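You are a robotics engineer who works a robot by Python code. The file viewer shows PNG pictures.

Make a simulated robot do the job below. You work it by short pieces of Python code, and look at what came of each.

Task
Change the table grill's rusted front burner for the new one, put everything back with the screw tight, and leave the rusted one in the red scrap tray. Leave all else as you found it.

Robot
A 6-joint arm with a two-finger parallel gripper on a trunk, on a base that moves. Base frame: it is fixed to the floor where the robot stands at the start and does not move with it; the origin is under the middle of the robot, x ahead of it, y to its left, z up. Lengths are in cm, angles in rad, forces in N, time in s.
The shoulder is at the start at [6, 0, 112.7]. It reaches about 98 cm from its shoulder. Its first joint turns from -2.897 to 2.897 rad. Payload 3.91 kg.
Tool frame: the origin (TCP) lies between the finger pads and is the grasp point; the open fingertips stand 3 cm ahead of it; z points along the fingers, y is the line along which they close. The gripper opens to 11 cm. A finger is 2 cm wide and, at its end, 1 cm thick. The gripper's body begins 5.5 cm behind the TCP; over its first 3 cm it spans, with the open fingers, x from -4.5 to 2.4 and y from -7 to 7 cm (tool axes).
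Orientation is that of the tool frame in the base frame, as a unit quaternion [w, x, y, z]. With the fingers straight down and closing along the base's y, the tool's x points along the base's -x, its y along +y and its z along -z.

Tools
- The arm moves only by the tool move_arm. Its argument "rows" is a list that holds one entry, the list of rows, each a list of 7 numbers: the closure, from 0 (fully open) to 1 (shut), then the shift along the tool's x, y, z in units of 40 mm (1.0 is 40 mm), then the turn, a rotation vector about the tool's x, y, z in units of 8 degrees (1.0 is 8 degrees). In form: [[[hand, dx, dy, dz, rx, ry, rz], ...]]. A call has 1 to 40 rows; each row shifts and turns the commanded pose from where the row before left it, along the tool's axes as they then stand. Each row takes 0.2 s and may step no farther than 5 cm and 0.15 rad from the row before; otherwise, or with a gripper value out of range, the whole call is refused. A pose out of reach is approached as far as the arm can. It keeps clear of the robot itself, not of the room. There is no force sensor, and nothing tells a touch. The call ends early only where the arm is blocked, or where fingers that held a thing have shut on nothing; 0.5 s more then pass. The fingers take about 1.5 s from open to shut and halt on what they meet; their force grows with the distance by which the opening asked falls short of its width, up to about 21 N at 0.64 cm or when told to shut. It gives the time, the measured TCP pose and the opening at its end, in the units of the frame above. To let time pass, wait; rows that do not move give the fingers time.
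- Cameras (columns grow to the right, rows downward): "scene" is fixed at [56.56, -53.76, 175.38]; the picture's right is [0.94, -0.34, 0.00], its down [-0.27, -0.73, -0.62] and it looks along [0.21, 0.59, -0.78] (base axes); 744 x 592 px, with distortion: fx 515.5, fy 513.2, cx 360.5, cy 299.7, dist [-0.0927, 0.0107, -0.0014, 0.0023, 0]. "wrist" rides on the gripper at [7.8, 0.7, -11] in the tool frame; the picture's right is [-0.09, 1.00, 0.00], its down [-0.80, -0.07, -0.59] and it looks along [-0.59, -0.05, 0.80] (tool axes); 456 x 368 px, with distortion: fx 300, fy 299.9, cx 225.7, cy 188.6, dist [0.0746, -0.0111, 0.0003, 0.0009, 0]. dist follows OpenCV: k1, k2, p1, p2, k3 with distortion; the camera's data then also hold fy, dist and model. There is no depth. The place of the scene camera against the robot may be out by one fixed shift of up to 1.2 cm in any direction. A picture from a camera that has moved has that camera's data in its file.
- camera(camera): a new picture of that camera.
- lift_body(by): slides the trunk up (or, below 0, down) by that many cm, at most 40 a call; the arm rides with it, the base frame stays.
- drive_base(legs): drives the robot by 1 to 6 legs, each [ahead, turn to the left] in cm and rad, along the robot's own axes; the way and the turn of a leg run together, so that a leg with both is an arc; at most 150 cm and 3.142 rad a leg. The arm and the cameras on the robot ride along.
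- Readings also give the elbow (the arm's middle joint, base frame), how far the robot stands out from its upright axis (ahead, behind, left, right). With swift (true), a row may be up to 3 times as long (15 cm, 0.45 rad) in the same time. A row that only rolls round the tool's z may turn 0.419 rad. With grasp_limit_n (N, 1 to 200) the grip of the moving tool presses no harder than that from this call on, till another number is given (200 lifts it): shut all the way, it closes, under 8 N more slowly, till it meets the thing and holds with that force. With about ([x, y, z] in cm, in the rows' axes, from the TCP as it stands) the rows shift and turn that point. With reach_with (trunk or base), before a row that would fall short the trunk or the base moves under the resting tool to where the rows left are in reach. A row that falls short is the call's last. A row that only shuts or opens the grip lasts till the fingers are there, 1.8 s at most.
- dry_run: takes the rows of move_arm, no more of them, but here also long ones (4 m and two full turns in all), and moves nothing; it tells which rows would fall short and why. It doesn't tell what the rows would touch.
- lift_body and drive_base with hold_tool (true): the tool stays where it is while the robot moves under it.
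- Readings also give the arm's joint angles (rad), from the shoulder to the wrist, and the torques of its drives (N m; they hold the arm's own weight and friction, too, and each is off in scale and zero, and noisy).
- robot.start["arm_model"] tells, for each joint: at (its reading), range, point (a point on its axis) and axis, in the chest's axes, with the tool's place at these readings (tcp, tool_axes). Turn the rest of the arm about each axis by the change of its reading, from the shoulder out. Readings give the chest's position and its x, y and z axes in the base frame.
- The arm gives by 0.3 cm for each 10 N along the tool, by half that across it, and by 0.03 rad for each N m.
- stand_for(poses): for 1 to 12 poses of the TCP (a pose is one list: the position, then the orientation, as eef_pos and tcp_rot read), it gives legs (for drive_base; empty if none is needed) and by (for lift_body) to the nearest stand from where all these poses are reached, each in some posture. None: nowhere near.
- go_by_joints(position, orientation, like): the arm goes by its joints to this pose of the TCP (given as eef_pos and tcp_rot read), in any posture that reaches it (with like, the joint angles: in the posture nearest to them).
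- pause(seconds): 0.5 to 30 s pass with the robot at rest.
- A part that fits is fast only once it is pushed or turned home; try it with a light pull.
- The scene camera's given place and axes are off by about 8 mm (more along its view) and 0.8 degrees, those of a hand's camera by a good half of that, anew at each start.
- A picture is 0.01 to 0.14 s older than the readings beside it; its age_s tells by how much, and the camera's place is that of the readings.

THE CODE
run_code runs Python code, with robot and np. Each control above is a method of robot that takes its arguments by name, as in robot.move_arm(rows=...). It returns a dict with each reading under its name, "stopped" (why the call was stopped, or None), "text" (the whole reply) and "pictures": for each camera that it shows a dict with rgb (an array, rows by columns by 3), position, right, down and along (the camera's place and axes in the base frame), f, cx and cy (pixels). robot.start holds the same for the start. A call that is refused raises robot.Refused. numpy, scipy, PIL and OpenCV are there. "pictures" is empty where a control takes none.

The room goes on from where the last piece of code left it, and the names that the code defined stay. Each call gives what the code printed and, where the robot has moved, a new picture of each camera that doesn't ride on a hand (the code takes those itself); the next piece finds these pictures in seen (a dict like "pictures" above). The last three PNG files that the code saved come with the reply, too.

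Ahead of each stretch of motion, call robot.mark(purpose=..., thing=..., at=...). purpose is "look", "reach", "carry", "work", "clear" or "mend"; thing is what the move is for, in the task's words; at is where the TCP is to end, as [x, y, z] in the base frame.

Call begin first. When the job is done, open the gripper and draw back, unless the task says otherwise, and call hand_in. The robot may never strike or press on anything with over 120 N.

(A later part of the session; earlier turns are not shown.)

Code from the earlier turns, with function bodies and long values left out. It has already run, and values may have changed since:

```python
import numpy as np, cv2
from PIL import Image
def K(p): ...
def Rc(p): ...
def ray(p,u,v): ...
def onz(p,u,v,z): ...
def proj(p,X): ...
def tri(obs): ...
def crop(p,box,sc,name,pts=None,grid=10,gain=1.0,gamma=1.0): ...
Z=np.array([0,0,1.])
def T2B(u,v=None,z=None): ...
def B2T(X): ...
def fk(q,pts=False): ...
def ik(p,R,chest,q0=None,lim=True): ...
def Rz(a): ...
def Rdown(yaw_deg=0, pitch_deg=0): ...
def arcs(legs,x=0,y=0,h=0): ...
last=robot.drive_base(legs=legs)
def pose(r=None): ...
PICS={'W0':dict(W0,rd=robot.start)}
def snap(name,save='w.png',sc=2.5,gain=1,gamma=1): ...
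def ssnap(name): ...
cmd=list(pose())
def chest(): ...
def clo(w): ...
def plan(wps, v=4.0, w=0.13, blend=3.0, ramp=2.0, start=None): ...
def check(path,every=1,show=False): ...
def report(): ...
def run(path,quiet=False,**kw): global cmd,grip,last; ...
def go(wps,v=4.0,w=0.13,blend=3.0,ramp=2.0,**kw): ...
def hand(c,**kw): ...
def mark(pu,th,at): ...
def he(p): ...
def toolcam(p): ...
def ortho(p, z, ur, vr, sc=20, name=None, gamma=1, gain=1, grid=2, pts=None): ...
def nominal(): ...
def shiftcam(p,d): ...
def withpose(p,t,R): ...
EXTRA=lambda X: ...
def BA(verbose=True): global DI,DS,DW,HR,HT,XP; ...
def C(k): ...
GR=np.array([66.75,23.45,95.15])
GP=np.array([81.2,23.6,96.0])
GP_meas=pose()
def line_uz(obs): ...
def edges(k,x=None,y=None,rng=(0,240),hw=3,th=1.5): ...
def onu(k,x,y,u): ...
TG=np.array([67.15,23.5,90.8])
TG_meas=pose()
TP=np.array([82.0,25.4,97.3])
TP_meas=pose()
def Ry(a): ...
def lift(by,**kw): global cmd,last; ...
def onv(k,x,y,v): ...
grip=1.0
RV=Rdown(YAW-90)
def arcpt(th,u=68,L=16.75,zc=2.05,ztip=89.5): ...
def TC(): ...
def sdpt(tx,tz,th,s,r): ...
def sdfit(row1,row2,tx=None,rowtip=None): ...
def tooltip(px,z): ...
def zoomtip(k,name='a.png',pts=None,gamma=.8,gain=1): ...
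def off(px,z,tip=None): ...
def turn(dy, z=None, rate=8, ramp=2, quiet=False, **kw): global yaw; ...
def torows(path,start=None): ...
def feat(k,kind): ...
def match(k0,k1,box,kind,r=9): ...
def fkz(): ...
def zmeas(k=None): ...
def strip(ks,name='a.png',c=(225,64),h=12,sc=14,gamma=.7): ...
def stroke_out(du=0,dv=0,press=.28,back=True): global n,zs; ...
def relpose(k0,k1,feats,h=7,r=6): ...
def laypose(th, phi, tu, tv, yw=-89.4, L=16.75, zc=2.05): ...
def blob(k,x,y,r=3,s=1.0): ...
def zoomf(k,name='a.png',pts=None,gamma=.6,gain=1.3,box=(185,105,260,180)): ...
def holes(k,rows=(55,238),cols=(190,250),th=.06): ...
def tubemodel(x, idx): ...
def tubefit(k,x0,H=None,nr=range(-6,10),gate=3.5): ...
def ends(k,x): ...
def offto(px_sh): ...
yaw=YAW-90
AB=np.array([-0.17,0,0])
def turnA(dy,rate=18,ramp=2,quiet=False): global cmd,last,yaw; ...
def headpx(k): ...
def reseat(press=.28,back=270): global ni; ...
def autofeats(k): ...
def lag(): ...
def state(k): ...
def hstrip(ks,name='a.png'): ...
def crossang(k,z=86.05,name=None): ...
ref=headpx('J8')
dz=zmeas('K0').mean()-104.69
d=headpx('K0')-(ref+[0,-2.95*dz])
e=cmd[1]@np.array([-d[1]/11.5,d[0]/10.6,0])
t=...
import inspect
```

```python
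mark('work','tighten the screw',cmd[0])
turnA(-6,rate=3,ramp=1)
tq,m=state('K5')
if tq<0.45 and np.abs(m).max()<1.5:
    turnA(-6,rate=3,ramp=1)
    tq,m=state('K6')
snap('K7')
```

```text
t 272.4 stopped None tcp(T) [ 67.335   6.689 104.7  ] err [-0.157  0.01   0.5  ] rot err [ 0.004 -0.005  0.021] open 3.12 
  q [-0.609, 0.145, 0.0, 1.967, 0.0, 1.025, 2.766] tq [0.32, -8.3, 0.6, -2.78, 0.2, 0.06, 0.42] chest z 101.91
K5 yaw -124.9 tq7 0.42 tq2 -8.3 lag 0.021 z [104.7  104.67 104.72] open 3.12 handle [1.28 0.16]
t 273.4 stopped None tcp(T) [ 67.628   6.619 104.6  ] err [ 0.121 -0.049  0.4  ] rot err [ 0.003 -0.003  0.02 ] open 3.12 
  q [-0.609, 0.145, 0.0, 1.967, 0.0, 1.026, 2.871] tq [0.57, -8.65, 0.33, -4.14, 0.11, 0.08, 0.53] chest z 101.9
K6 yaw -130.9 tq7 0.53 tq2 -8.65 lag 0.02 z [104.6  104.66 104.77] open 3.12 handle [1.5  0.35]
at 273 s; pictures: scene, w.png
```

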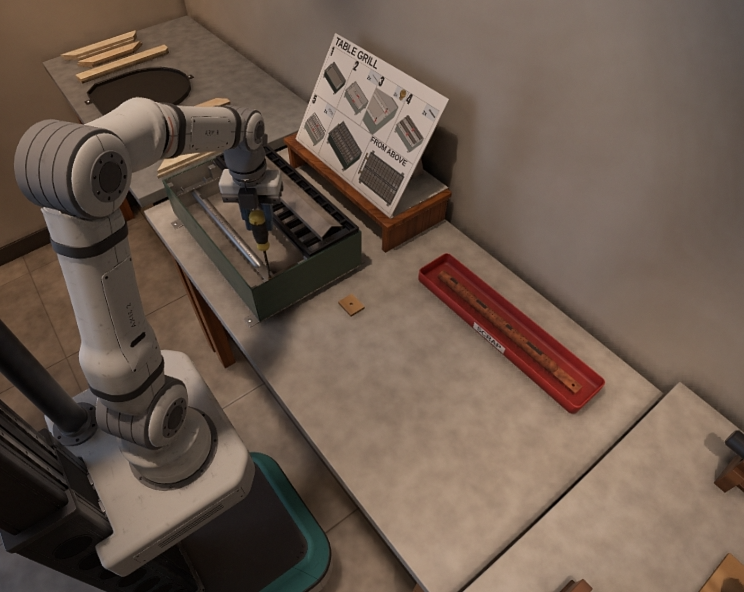

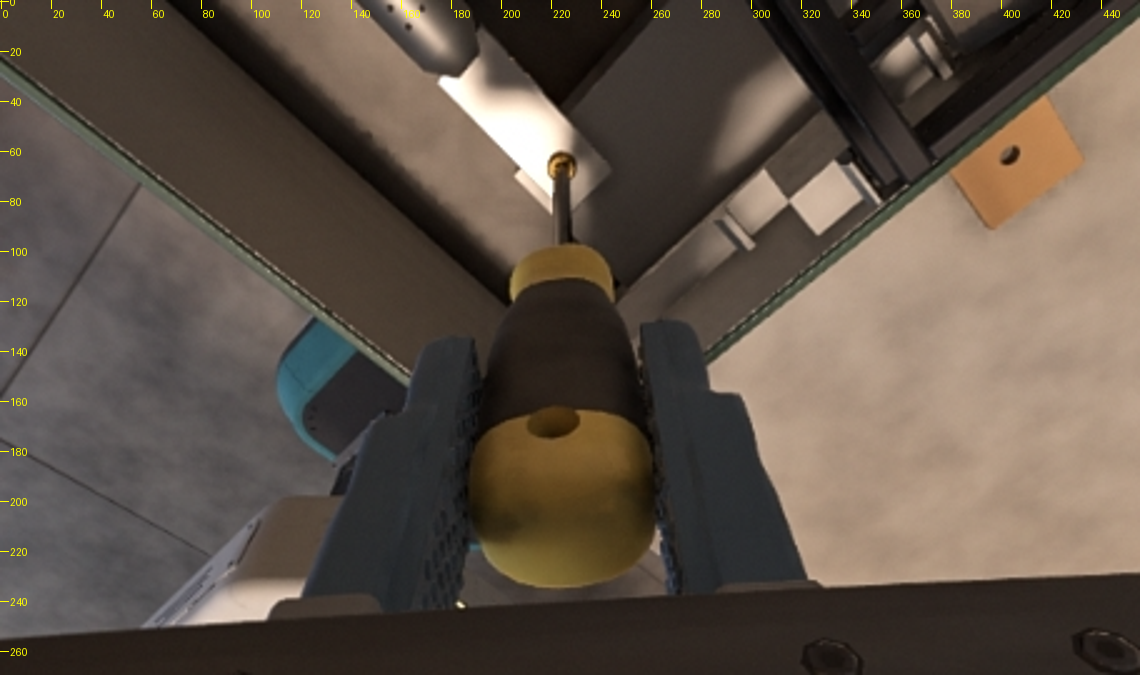

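```python
print(AB)
PK=(77.25,-32.0)
p0,R0=laypose(35,35,*PK);pe,Re=laypose(3.9,45,*PK)
print(B2T(p0),B2T(pe))
wps=[(T2B(67.5,6.68,106.5),Rdown(yaw+2),None,1.5),(T2B(67.5,6.65,116),Rdown(yaw+10),None),(T2B(69,-12,116),Rdown(-100),None),(T2B(73.5,-31,108),Rdown(-89.4,20),None),(p0+Z*1.0,R0,None)]
path=plan(wps,v=4.0,w=.13,blend=3.0)
print(len(path));print(check(path))
for p,R,g in path: print(B2T(p).round(1),B2T(p+R@AB).round(1))
```

```text
[-0.17  0.    0.  ]
[ 77.411 -47.399  91.083] [ 77.44 -50.16  83.2 ]
22
rows 22 maxerr 0.0 
 min [-0.611 -0.066  0.     1.343 -0.     1.03   0.583] 
 max [0.783 0.899 0.    1.958 0.612 1.674 2.886] 
 step [0.127 0.13  0.    0.113 0.069 0.102 0.185]
[[-0.611  0.154  0.     1.958  0.     1.03   2.886]
 [-0.611  0.142  0.     1.939  0.     1.06   2.868]
 [-0.611  0.118  0.     1.894  0.     1.129  2.83 ]
 [-0.611  0.091  0.     1.82   0.     1.231  2.773]
 [-0.594  0.066  0.     1.764  0.     1.312  2.695]
 [-0.527  0.027  0.     1.79  -0.     1.326  2.554]
 [-0.438 -0.011  0.     1.832 -0.     1.322  2.389]
 [-0.343 -0.04   0.     1.863 -0.     1.319  2.218]
 [-0.243 -0.06   0.     1.884 -0.     1.318  2.041]
 [-0.131 -0.066  0.     1.904  0.023  1.299  1.861]
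 [-0.004 -0.049  0.     1.926  0.086  1.262  1.676]
 [ 0.12  -0.013  0.     1.932  0.155  1.238  1.492]
 [ 0.235  0.041  0.     1.92   0.22   1.234  1.316]
 [ 0.339  0.109  0.     1.891  0.276  1.248  1.154]
 [ 0.431  0.189  0.     1.848  0.328  1.274  1.011]
 [ 0.512  0.285  0.     1.808  0.393  1.304  0.89 ]
 [ 0.584  0.392  0.     1.756  0.455  1.347  0.79 ]
 [ 0.646  0.509  0.     1.685  0.505  1.406  0.708]
 [ 0.699  0.632  0.     1.594  0.545  1.481  0.647]
 [ 0.744  0.761  0.     1.481  0.58   1.57   0.605]
 [ 0.774  0.863  0.     1.38   0.604  1.646  0.586]
 [ 0.783  0.899  0.     1.343  0.612  1.674  0.583]]
[ 67.5   6.7 104.6] [ 67.4   6.5 104.6]
[ 67.5   6.7 105.7] [ 67.4   6.5 105.7]
[ 67.5   6.7 108.3] [ 67.4   6.5 108.3]
[ 67.5   6.7 112.2] [ 67.4   6.5 112.2]
[ 67.6   5.9 115.3] [ 67.5   5.7 115.3]
[ 67.8   2.6 116. ] [ 67.7   2.5 116. ]
[ 68.1  -1.3 116. ] [ 68.1  -1.4 116. ]
[ 68.5  -5.2 116. ] [ 68.4  -5.4 116. ]
[ 68.8  -9.1 116. ] [ 68.7  -9.3 116. ]
[ 69.3 -12.9 115.5] [ 69.2 -13.1 115.5]
[ 70.1 -16.5 114.1] [ 70.  -16.6 114.1]
[ 70.9 -20.  112.6] [ 70.9 -20.2 112.6]
[ 71.7 -23.6 111.1] [ 71.7 -23.7 111.1]
[ 72.6 -27.1 109.6] [ 72.6 -27.3 109.6]
[ 73.4 -30.5 108. ] [ 73.4 -30.7 107.9]
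[ 74.1 -33.5 105.6] [ 74.1 -33.6 105.5]
[ 74.8 -36.3 102.9] [ 74.8 -36.4 102.8]
[ 75.4 -39.1 100.2] [ 75.4 -39.2 100.1]
[ 76.1 -41.8  97.5] [ 76.1 -42.   97.4]
[ 76.7 -44.6  94.8] [ 76.7 -44.7  94.7]
[ 77.2 -46.7  92.8] [ 77.2 -46.8  92.6]
[ 77.4 -47.4  92.1] [ 77.4 -47.5  91.9]
at 273 s; pictures: none, as the robot has not moved
```

```python
mark('carry','screwdriver back to its place on the table',pe)
run(path)
snap('L1');print(match('I3b','L1',(205,158,238,180),'g')[0])
```

```text
t 278.2 stopped None tcp(T) [ 77.41  -47.624  91.97 ] err [-0.002 -0.225 -0.113] rot err [-0.001  0.002  0.004] open 3.12 
  q [0.789, 0.904, 0.0, 1.335, 0.607, 1.677, 0.579] tq [-0.06, -27.37, 0.04, -5.69, 0.43, 0.92, 0.02] chest z 101.98
[-0.835  0.409]
at 278 s; pictures: scene, w.png
```

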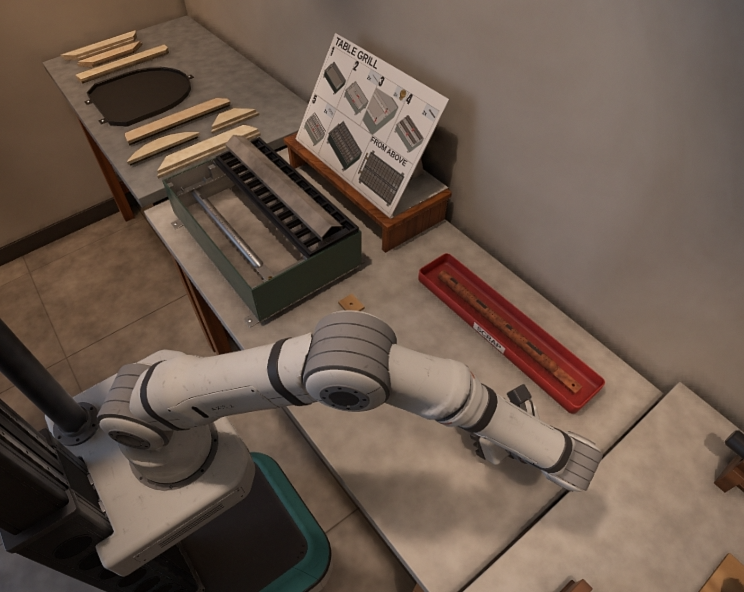

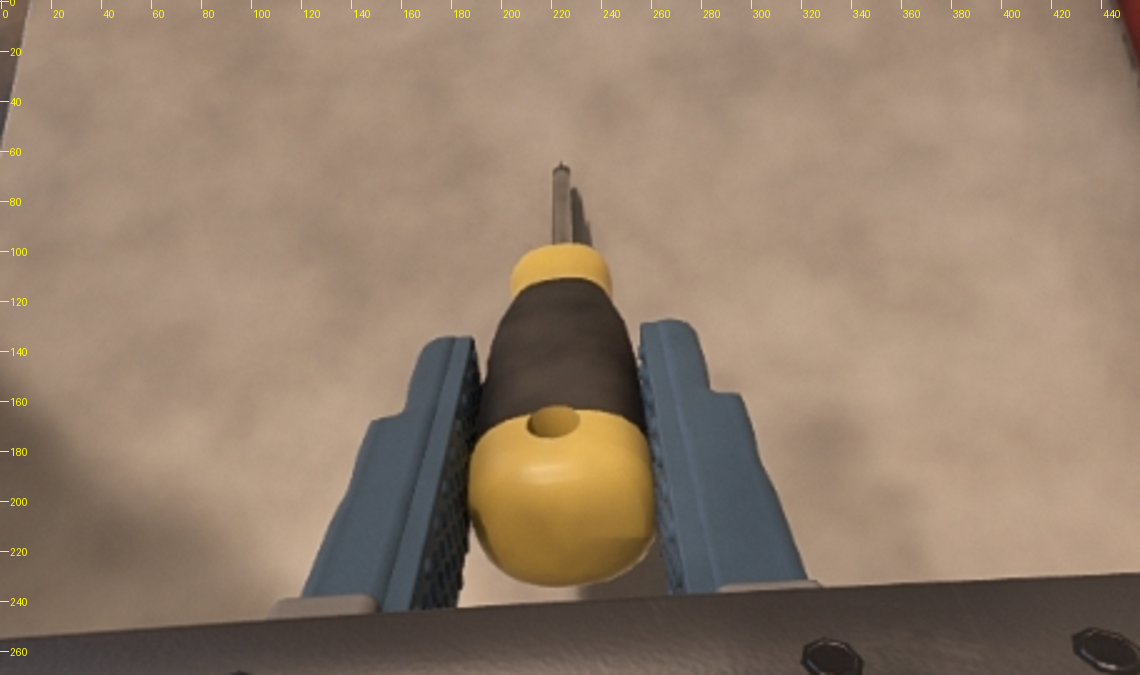

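```python
go([laypose(t,35+10*(35-t)/31.1,*PK) for t in (35,28,21,14,9)]+[(pe+Z*.17,Re)],v=1.2,w=.06,grasp_limit_n=9)
snap('L2')
```

```text
t 280.4 stopped None tcp(T) [ 77.405 -50.398  83.08 ] err [-0.036 -0.238 -0.29 ] rot err [0.009 0.002 0.007] open 3.18 
  q [0.794, 1.011, 0.0, 1.312, 0.515, 1.471, 0.529] tq [-0.42, -27.4, 0.54, -6.06, 0.32, 0.5, -0.01] chest z 101.98
at 280 s; pictures: scene, w.png
```

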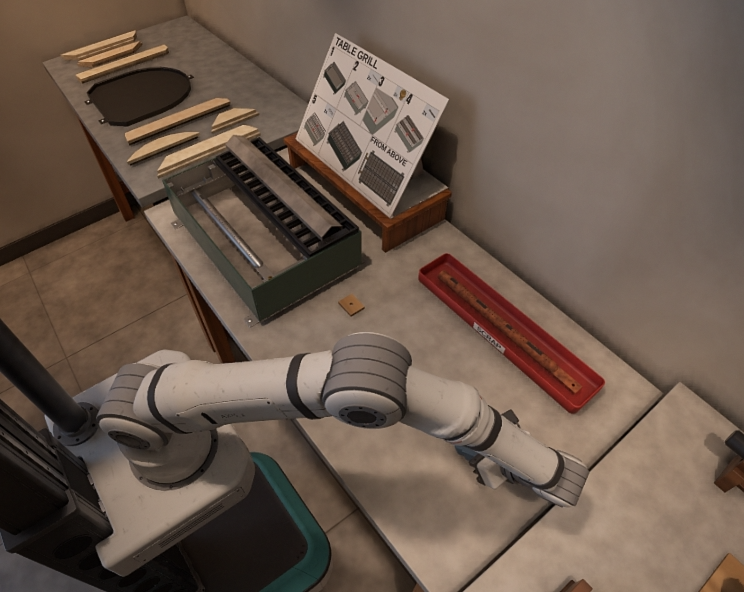

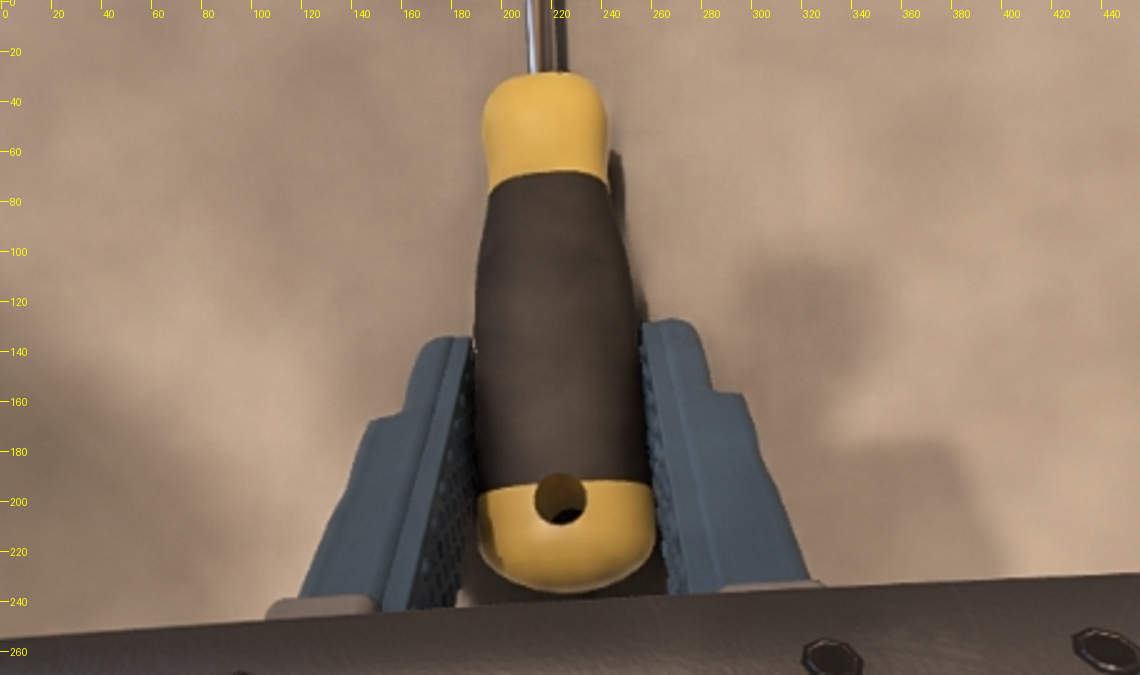

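```python
mark('clear','screwdriver',cmd[0])
hand(clo(4.8))
snap('L3')
print(TP,TG,GP,GR, B2T(TP_meas[0]),B2T(TG_meas[0]),B2T(GP_meas[0]))
for k in ('T1','T2','T3','T4','T5','T6','G1','G2','G3','G4','G5','G6','G7'):
    if k in PICS: print(k,[x for x in PICS[k].keys()] if k=='T2' else '',B2T(PICS[k]['position']))
```

```text
t 281.3 stopped None tcp(T) [ 77.436 -50.398  83.1  ] err [-0.004 -0.238 -0.27 ] rot err [ 0.004 -0.     0.003] open 4.75 
  q [0.792, 1.007, 0.0, 1.316, 0.515, 1.464, 0.531] tq [0.31, -27.55, 0.44, -5.93, 0.37, 0.86, 0.04] chest z 101.98
[82.  25.4 97.3] [67.15 23.5  90.8 ] [81.2 23.6 96. ] [66.75 23.45 95.15] [82.158 25.46  97.18 ] [67.266 23.584 90.74 ] [81.348 23.565 96.31 ]
T1  [ 67.414  31.288 112.17 ]
T2 ['position', 'right', 'down', 'along', 'f', 'cx', 'cy', 'fy', 'dist', 'model', 'age_s', 'rgb', 'rd'] [ 67.802  31.492 102.06 ]
T3  [ 67.711  31.468 101.86 ]
T4  [ 67.583  31.225 110.86 ]
T5  [ 82.763  33.253 108.29 ]
T6  [ 82.614  33.247 108.28 ]
G1  [ 56.062  25.544 120.95 ]
G2  [ 58.852  23.942 110.86 ]
G3  [ 58.763  24.127 106.19 ]
G4  [ 58.786  24.099 106.17 ]
G5  [ 58.76   24.285 109.84 ]
G6  [ 73.399  24.208 107.3  ]
G7  [ 73.276  24.215 107.12 ]
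at 281 s; pictures: scene, w.png
```

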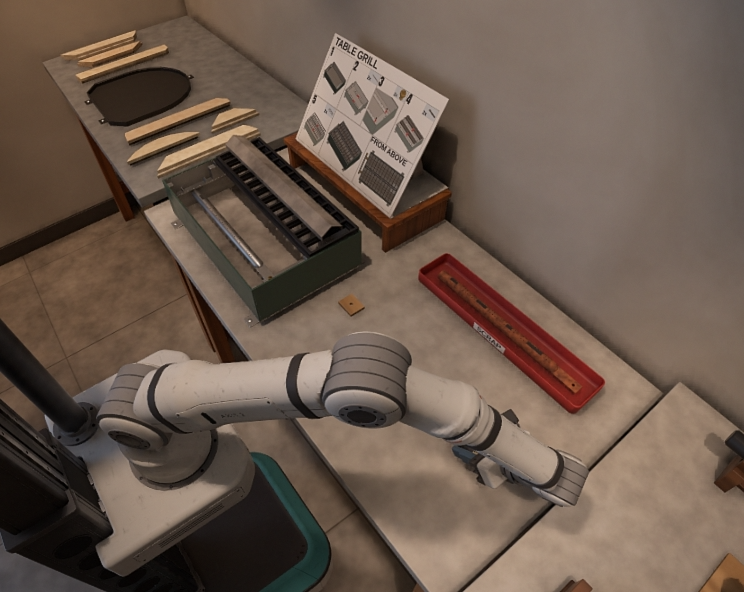

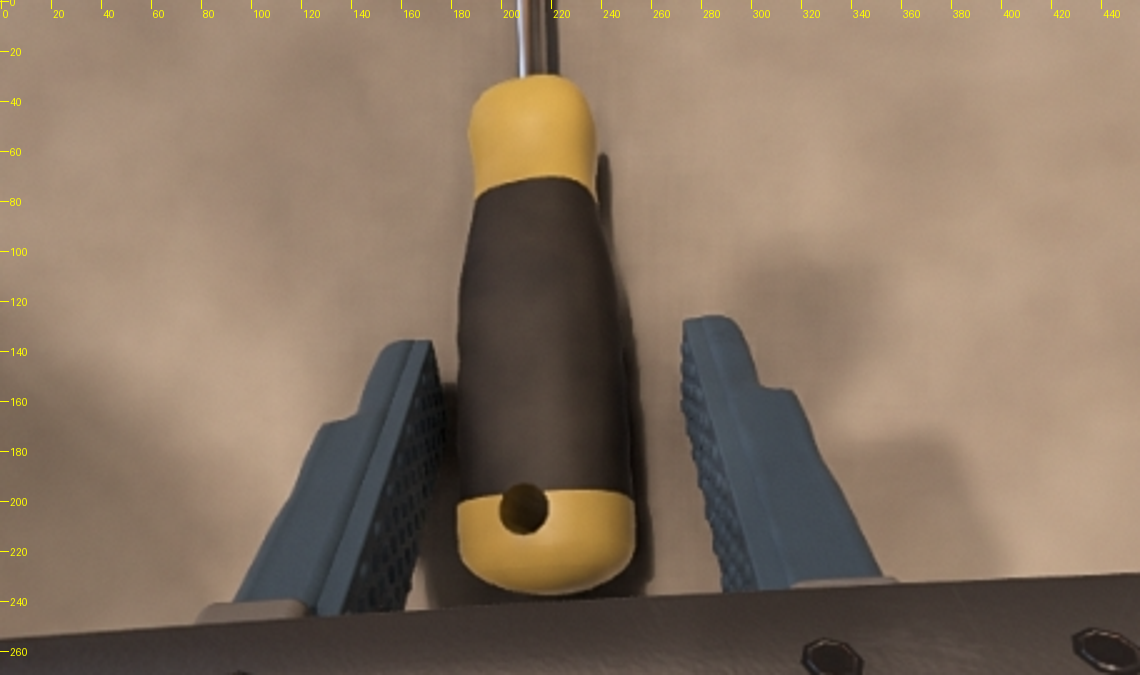

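```python
snap('L4',save=None);print(match('L3','L4',(185,185,250,220),'g')[0])
pre=T2B(82.15,25.5,102.5)
wps=[(cmd[0]+Z*6,None,None,3.0),(T2B(76,-22,104),Rdown(-89.4,10),clo(7.5)),(T2B(78,8,106),RV,None),(T2B(82.15,25.5,105.5),RV,None),(pre,RV,None,2.0)]
path=plan(wps,v=4.5,w=.13,blend=4.0)
print(len(path));check(path)
for p,R,g in path: print(B2T(p).round(1),round(g,2))
strip(['T2','T3','T5','T6']) if False else None
```

```text
[-0.003 -0.007]
24
rows 24 maxerr 0.0 
 min [-0.717  0.181  0.     1.067 -0.     1.034  0.538] 
 max [0.793 0.99  0.    1.939 0.514 1.501 2.273] 
 step [0.113 0.119 0.    0.156 0.075 0.104 0.156]
[ 77.4 -50.2  84.1] 0.56
[ 77.4 -50.2  86.3] 0.56
[ 77.4 -49.3  89. ] 0.56
[ 77.3 -46.6  91.2] 0.53
[ 77.1 -42.7  93.2] 0.5
[ 76.9 -38.9  95.2] 0.47
[ 76.7 -35.   97.2] 0.43
[ 76.5 -31.2  99.2] 0.4
[ 76.3 -27.3 101.2] 0.36
[ 76.1 -23.4 103.1] 0.33
[ 76.2 -19.3 104.1] 0.32
[ 76.5 -15.  104.5] 0.32
[ 76.8 -10.6 104.8] 0.32
[ 77.   -6.3 105. ] 0.32
[ 77.3  -2.  105.3] 0.32
[ 77.6   2.3 105.6] 0.32
[ 78.    6.7 105.9] 0.32
[ 78.7  10.9 105.9] 0.32
[ 79.7  15.2 105.8] 0.32
[ 80.7  19.4 105.7] 0.32
[ 81.6  23.4 105.5] 0.32
[ 82.1  25.4 104.4] 0.32
[ 82.2  25.5 103. ] 0.32
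[ 82.2  25.5 102.5] 0.32
at 281 s; pictures: none, as the robot has not moved
```

```python
mark('reach','front heat tent',T2B(82.15,25.5,97.2))
run(path)
snap('U1')
ssnap('sU1');crop(PICS['sU1'],(150,120,380,330),5,'a.png',gamma=.8)
```

```text
t 286.5 stopped None tcp(T) [ 82.071  25.382 102.34 ] err [-0.079 -0.118 -0.16 ] rot err [ 0.003 -0.    -0.001] open 7.42 
  q [-0.717, 0.737, 0.0, 1.101, 0.002, 1.302, 2.274] tq [0.75, -26.12, 0.33, -7.66, 0.01, 0.03, -0.01] chest z 101.98
at 287 s; pictures: scene, w.png, a.png
```

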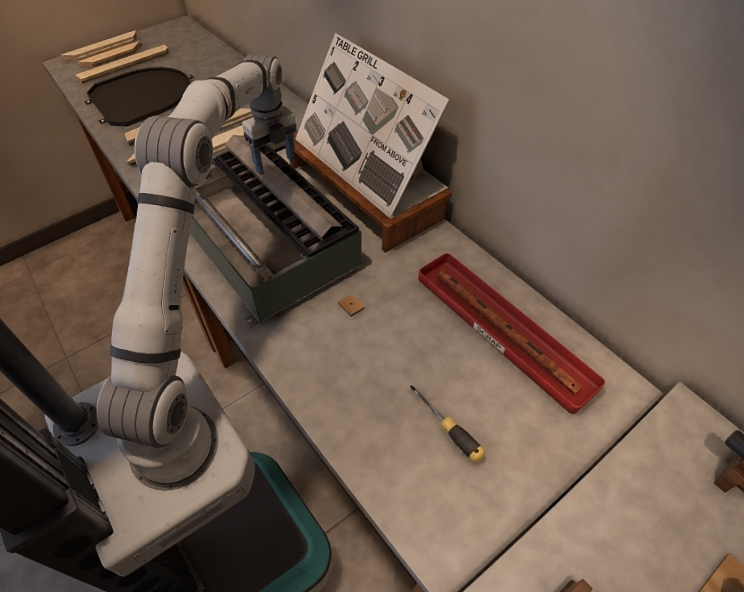

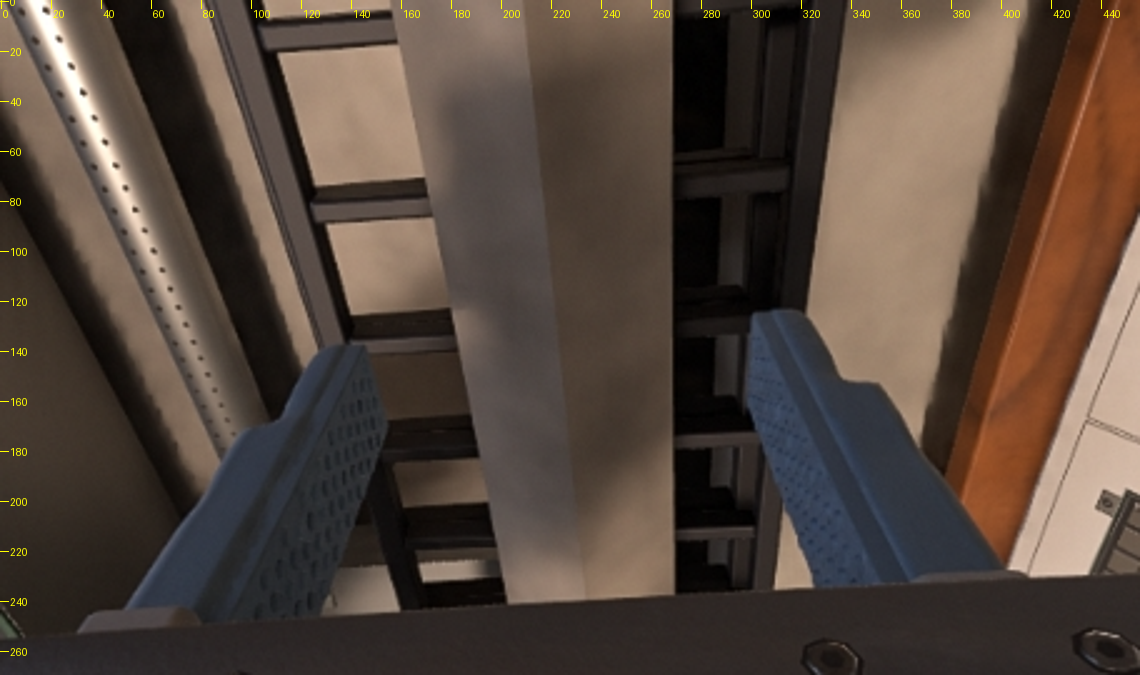

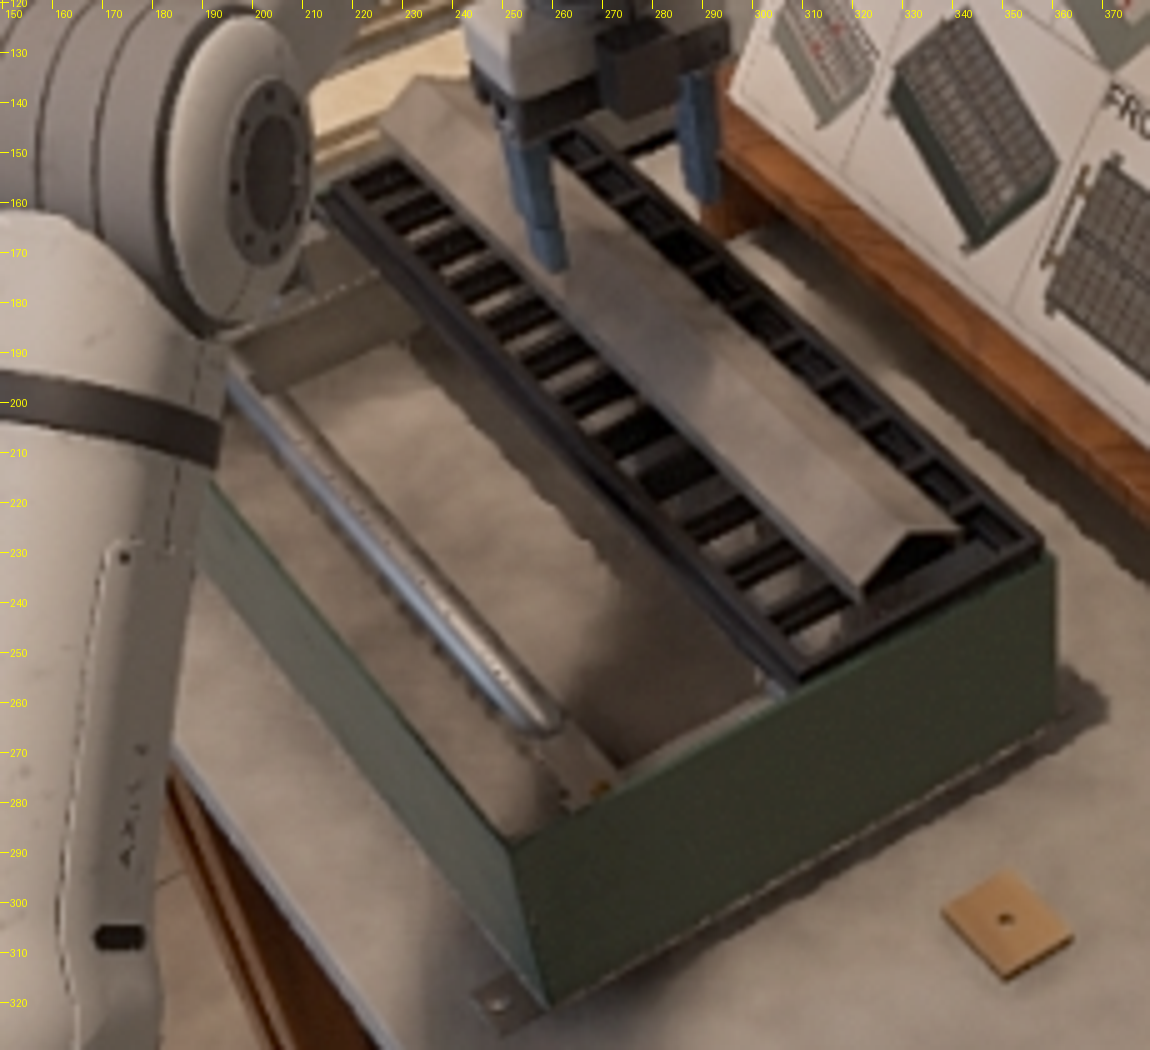

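```python
go([(T2B(82.2,25.56,97.34),RV,None)],v=2.0)
snap('U2',save=None)
def side(ks,name='a.png',gamma=.8,sc=1.6):
    ims=[(np.clip(PICS[k]['rgb'][:260]/255.,0,1)**gamma*255).astype(np.uint8) for k in ks]
    if len(ims)%2: ims.append(0*ims[0])
    a=np.vstack([np.hstack(ims[i:i+2]) for i in range(0,len(ims),2)])
    Image.fromarray(a).resize((int(a.shape[1]*sc),int(a.shape[0]*sc)),Image.BICUBIC).save(name)
side(['T6','U2','T5','T3'])
```

```text
t 287.9 stopped None tcp(T) [82.208 25.35  97.36 ] err [ 0.008 -0.21   0.02 ] rot err [ 0.003 -0.    -0.001] open 7.42 
  q [-0.716, 0.77, 0.0, 1.18, 0.003, 1.19, 2.272] tq [-0.31, -27.08, 0.3, -7.54, -0.08, -0.03, 0.05] chest z 101.98
at 288 s; pictures: scene, a.png
```

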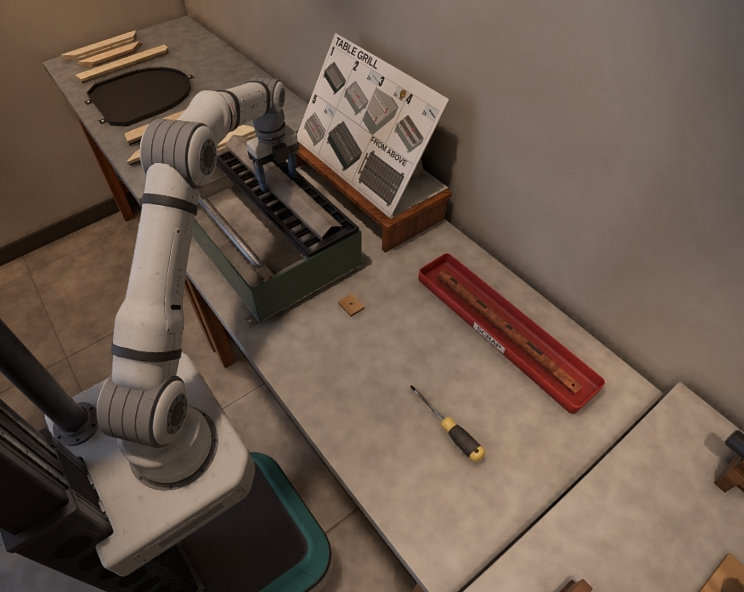

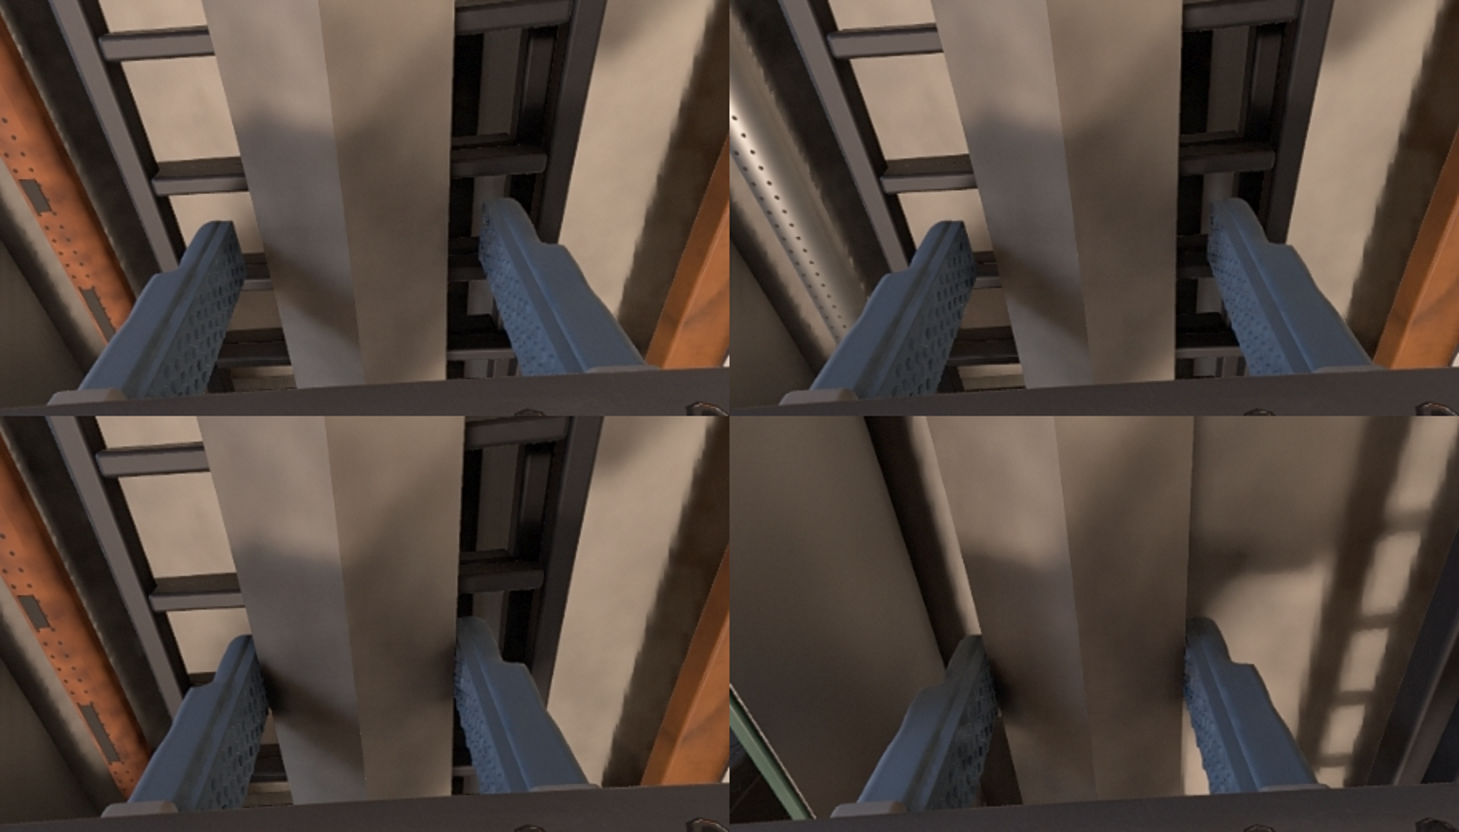

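```python
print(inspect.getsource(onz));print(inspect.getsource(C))
def edge(k,row,c0,c1):
    g=PICS[k]['rgb'][row-2:row+3,c0:c1].astype(float).mean((0,2));d=np.abs(np.diff(g));i=int(np.argmax(d));lo=max(i-2,0);w=d[lo:i+3]
    return c0+.5+(w*np.arange(lo,lo+len(w))).sum()/w.sum()
for k in ('T5','T6','U2'):
    out=[]
    for row in (10,60,90,130):
        l0=int(123+row*.2);l=edge(k,row,l0-6,l0+14);r=edge(k,row,275,295) if row<120 else None
        out.append((row,round(l,1),r and round(r,1)))
    print(k,out)
    for z in (94.5,95,95.5):
        print('  z',z,[(B2T(onz(C(k),(l,row),z)).round(2)[:2].tolist(),B2T(onz(C(k),(r,row),z)).round(2)[:2].tolist()) for row,l,r in out if r])
```

```text
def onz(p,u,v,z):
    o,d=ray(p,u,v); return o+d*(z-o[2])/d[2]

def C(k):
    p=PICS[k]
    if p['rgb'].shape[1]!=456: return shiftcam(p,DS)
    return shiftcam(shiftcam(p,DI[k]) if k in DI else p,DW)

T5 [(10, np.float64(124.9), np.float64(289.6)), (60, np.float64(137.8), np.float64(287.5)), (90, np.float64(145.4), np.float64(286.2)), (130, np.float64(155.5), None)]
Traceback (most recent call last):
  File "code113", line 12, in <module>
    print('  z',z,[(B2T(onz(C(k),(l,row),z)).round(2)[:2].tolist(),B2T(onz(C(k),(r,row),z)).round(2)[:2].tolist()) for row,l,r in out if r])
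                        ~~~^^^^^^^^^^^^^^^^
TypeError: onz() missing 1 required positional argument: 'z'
at 288 s; pictures: none, as the robot has not moved
```

```python
for k in ('T5','T6','U2'):
    out=[]
    for row in (10,60,90):
        l0=int(123+row*.25);l=edge(k,row,l0-6,l0+12);r=edge(k,row,275,295)
        out.append((row,round(float(l),1),round(float(r),1)))
    print(k,out)
    for z in (94.5,95,95.5):
        print('  z',z,[(B2T(onz(C(k),l,row,z)).round(2)[:2].tolist(),round(float(B2T(onz(C(k),r,row,z))[0]-B2T(onz(C(k),l,row,z))[0]),2)) for row,l,r in out if r])
# bar pitch -> height of the parked grate
ortho(C('U2'),95.0,(72,92),(14,36),45,'a.png',.6,1)
```

```text
T5 [(10, 124.9, 289.6), (60, 137.8, 287.5), (90, 145.4, 286.2)]
  z 94.5 [([78.98, 31.77], 6.2), ([79.0, 30.03], 6.2), ([79.01, 28.79], 6.2)]
  z 95 [([79.13, 31.81], 5.97), ([79.15, 30.14], 5.97), ([79.16, 28.95], 5.97)]
  z 95.5 [([79.27, 31.86], 5.73), ([79.29, 30.25], 5.74), ([79.3, 29.11], 5.74)]
T6 [(10, 127.8, 283.6), (60, 140.7, 282.0), (90, 148.2, 281.1)]
  z 94.5 [([78.94, 31.75], 5.86), ([78.97, 30.01], 5.85), ([78.98, 28.78], 5.85)]
  z 95 [([79.08, 31.8], 5.64), ([79.11, 30.12], 5.63), ([79.12, 28.94], 5.63)]
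  z 95.5 [([79.22, 31.85], 5.42), ([79.25, 30.23], 5.41), ([79.26, 29.1], 5.41)]
U2 [(10, 127.6, 282.5), (60, 140.4, 281.0), (90, 147.9, 280.1)]
  z 94.5 [([79.03, 31.73], 5.9), ([79.05, 29.97], 5.89), ([79.06, 28.72], 5.89)]
  z 95 [([79.17, 31.77], 5.68), ([79.19, 30.08], 5.68), ([79.2, 28.88], 5.67)]
  z 95.5 [([79.31, 31.82], 5.46), ([79.34, 30.19], 5.46), ([79.35, 29.03], 5.46)]
at 288 s; pictures: a.png
```

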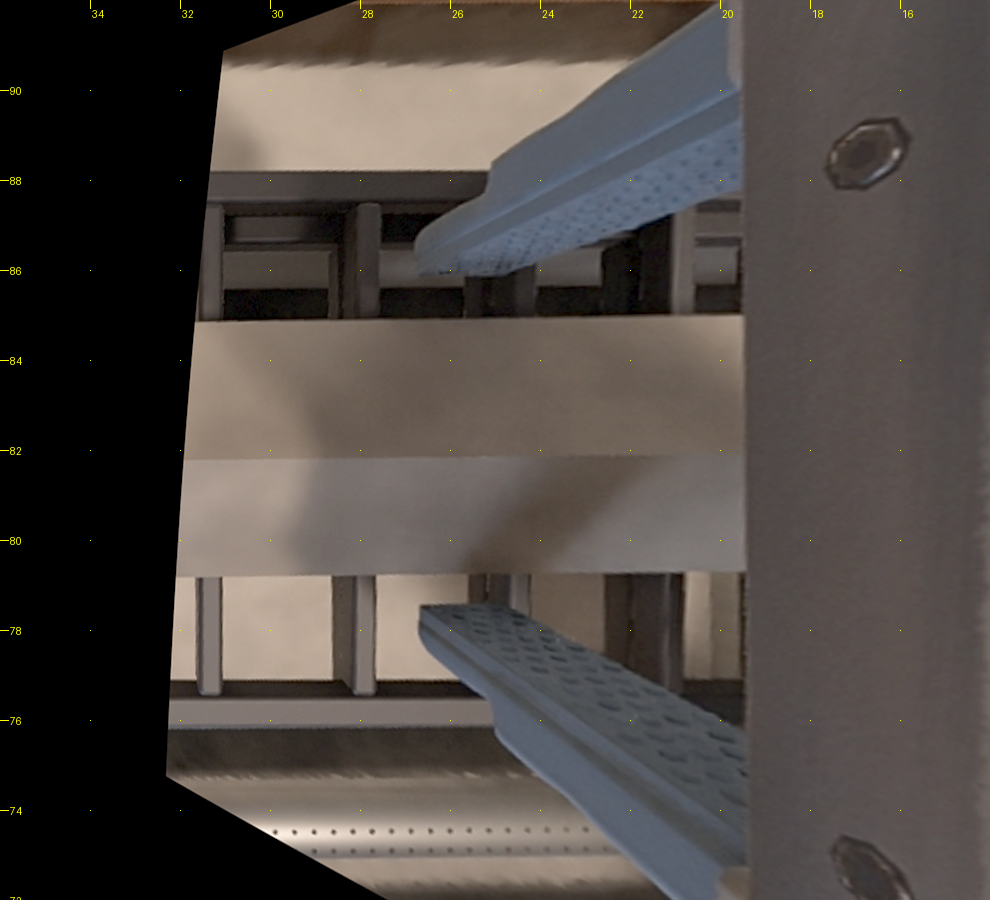

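```python
k='U1';out=[]
for row in (30,60,100):
    l0=int(158+row*.18);l=edge(k,row,l0-6,l0+8);r=edge(k,row,262,276);out.append((row,l,r))
print(out)
def widths(k,out,z): return np.round([B2T(onz(C(k),r,row,z))[0]-B2T(onz(C(k),l,row,z))[0] for row,l,r in out],2)
for z in (93.5,94,94.5,95): print(z,widths('U1',out,z),widths('U2',[(10, 127.6, 282.5), (60, 140.4, 281.0), (90, 147.9, 280.1)],z))
k='T3';out=[]
for row in (60,90,110):
    l0=int(125+row*.25);l=edge(k,row,l0-4,l0+8);r=edge(k,row,280,295);out.append((row,l,r))
print(out)
for z in (88,88.5,89): print(z,widths('T3',out,z))
ortho(C('U2'),94.1,(72,92),(14,36),45,'a.png',.6,1)
```

```text
[(30, np.float64(161.4671682626539), np.float64(268.6090458488228)), (60, np.float64(167.4375), np.float64(268.5601976639712)), (100, np.float64(175.4154113557358), np.float64(268.4218612818262))]
93.5 [6.11 6.11 6.1 ] [6.34 6.33 6.33]
94 [5.95 5.96 5.95] [6.12 6.11 6.11]
94.5 [5.8  5.8  5.79] [5.9  5.89 5.89]
95 [5.64 5.64 5.63] [5.68 5.68 5.67]
[(60, np.float64(137.8325471698113), np.float64(287.5794044665012)), (90, np.float64(145.45130142737196), np.float64(286.2048710601719)), (110, np.float64(150.46915351506456), np.float64(285.3333333333333))]
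88 [6.24 6.23 6.23]
88.5 [6. 6. 6.]
89 [5.77 5.77 5.77]
at 288 s; pictures: a.png
```

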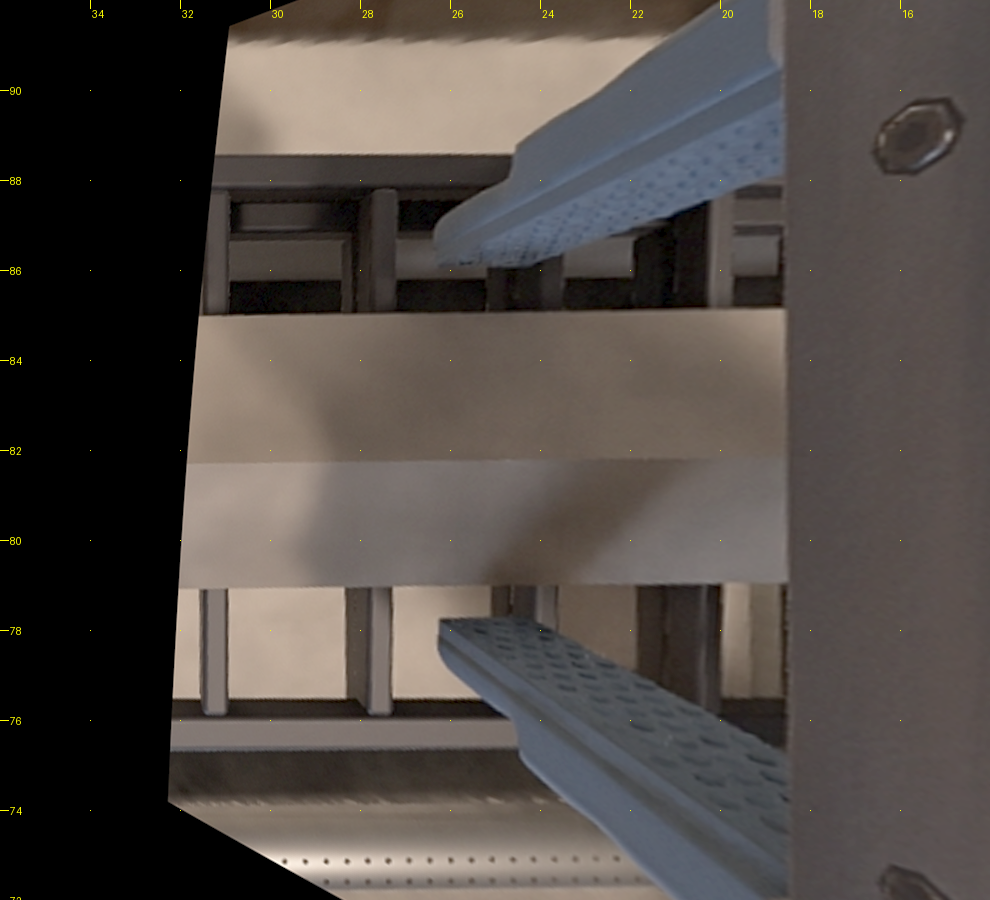

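```python
mark('reach','front heat tent',T2B(82.12,25.6,96.55))
run(plan([(T2B(82.12,25.6,96.55),RV,None)],v=1.0,ramp=1)+[(T2B(82.12,25.6,96.55),RV,1.0)],grasp_limit_n=15)
snap('U3',save=None);side(['T5','U3']);ssnap('sU3')
U3_meas=pose();print(B2T(U3_meas[0]),B2T(PICS['U3']['position']))
print([k for k in PICS if PICS[k]['rgb'].shape[1]!=456])
```

```text
t 290.9 stopped None tcp(T) [82.059 25.344 96.61 ] err [-0.061 -0.256  0.06 ] rot err [ 0.003 -0.    -0.001] open 5.59 
  q [-0.717, 0.777, 0.0, 1.19, 0.003, 1.173, 2.274] tq [0.23, -27.99, 0.76, -8.94, -0.05, 0.17, 0.01] chest z 101.98
[82.059 25.344 96.61 ] [ 82.599  33.231 107.68 ]
['S', 's5', 's6', 's7', 's8', 's9', 's10', 's12', 's13', 's14', 's15', 's16', 's17', 's18', 's19', 's20', 's21', 's22', 'sU1', 'sU3']
at 291 s; pictures: scene, a.png
```

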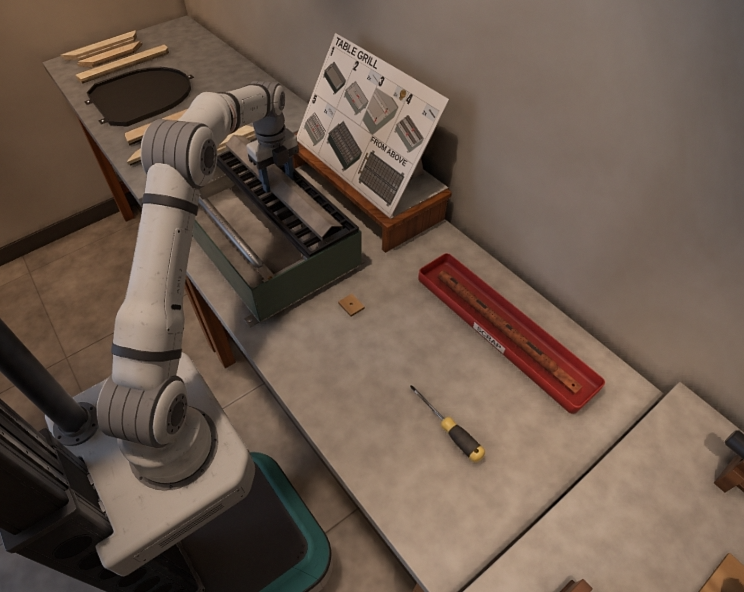

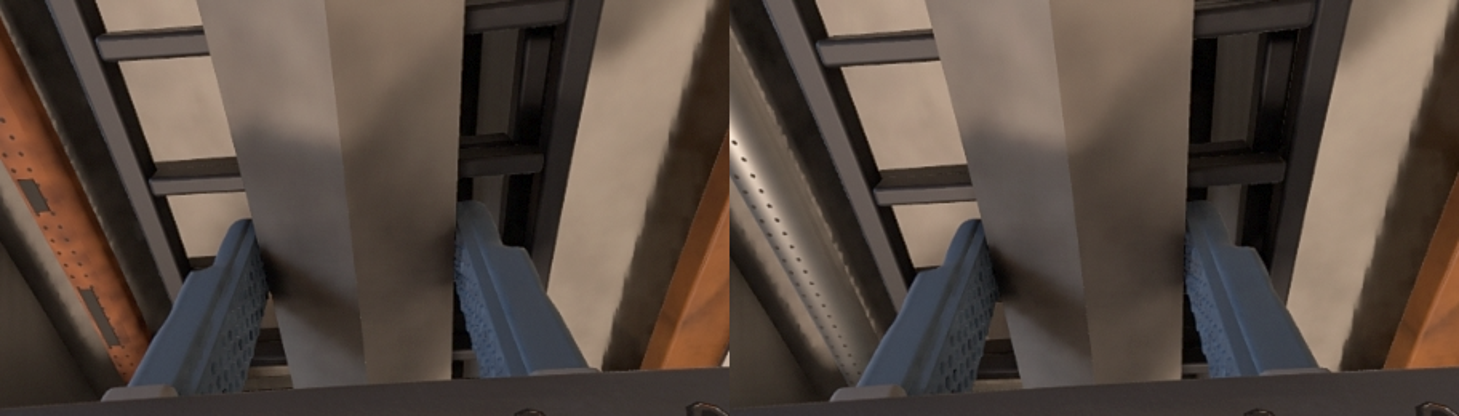

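```python
mark('carry','front heat tent back over the burner',T2B(67.3,23.65,90.8))
go([(T2B(82.0,25.6,100.0),RV,None,2.0),(T2B(67.3,23.65,100.0),RV,None),(T2B(67.3,23.65,96.8),RV,None,1.5)],v=3.0,blend=2.0)
snap('U4',save=None);side(['T4','U4']);ssnap('sU4')
print(B2T(pose()[0]),B2T(PICS['U4']['position']))
a=np.hstack([PICS[k]['rgb'][130:330,160:370] for k in ('s6','sU4')]);crop(a,(0,0,420,200),3.5,'b.png',gamma=.8)
```

```text
t 293.4 stopped None tcp(T) [67.226 23.387 97.04 ] err [-0.074 -0.263  0.24 ] rot err [ 0.002  0.001 -0.001] open 5.59 
  q [-0.867, 0.482, 0.0, 1.698, 0.003, 0.96, 2.423] tq [0.25, -22.84, 0.28, -7.52, -0.07, 0.04, 0.04] chest z 101.98
[67.226 23.387 97.04 ] [ 67.717  31.183 108.11 ]
at 293 s; pictures: scene, a.png, b.png
```

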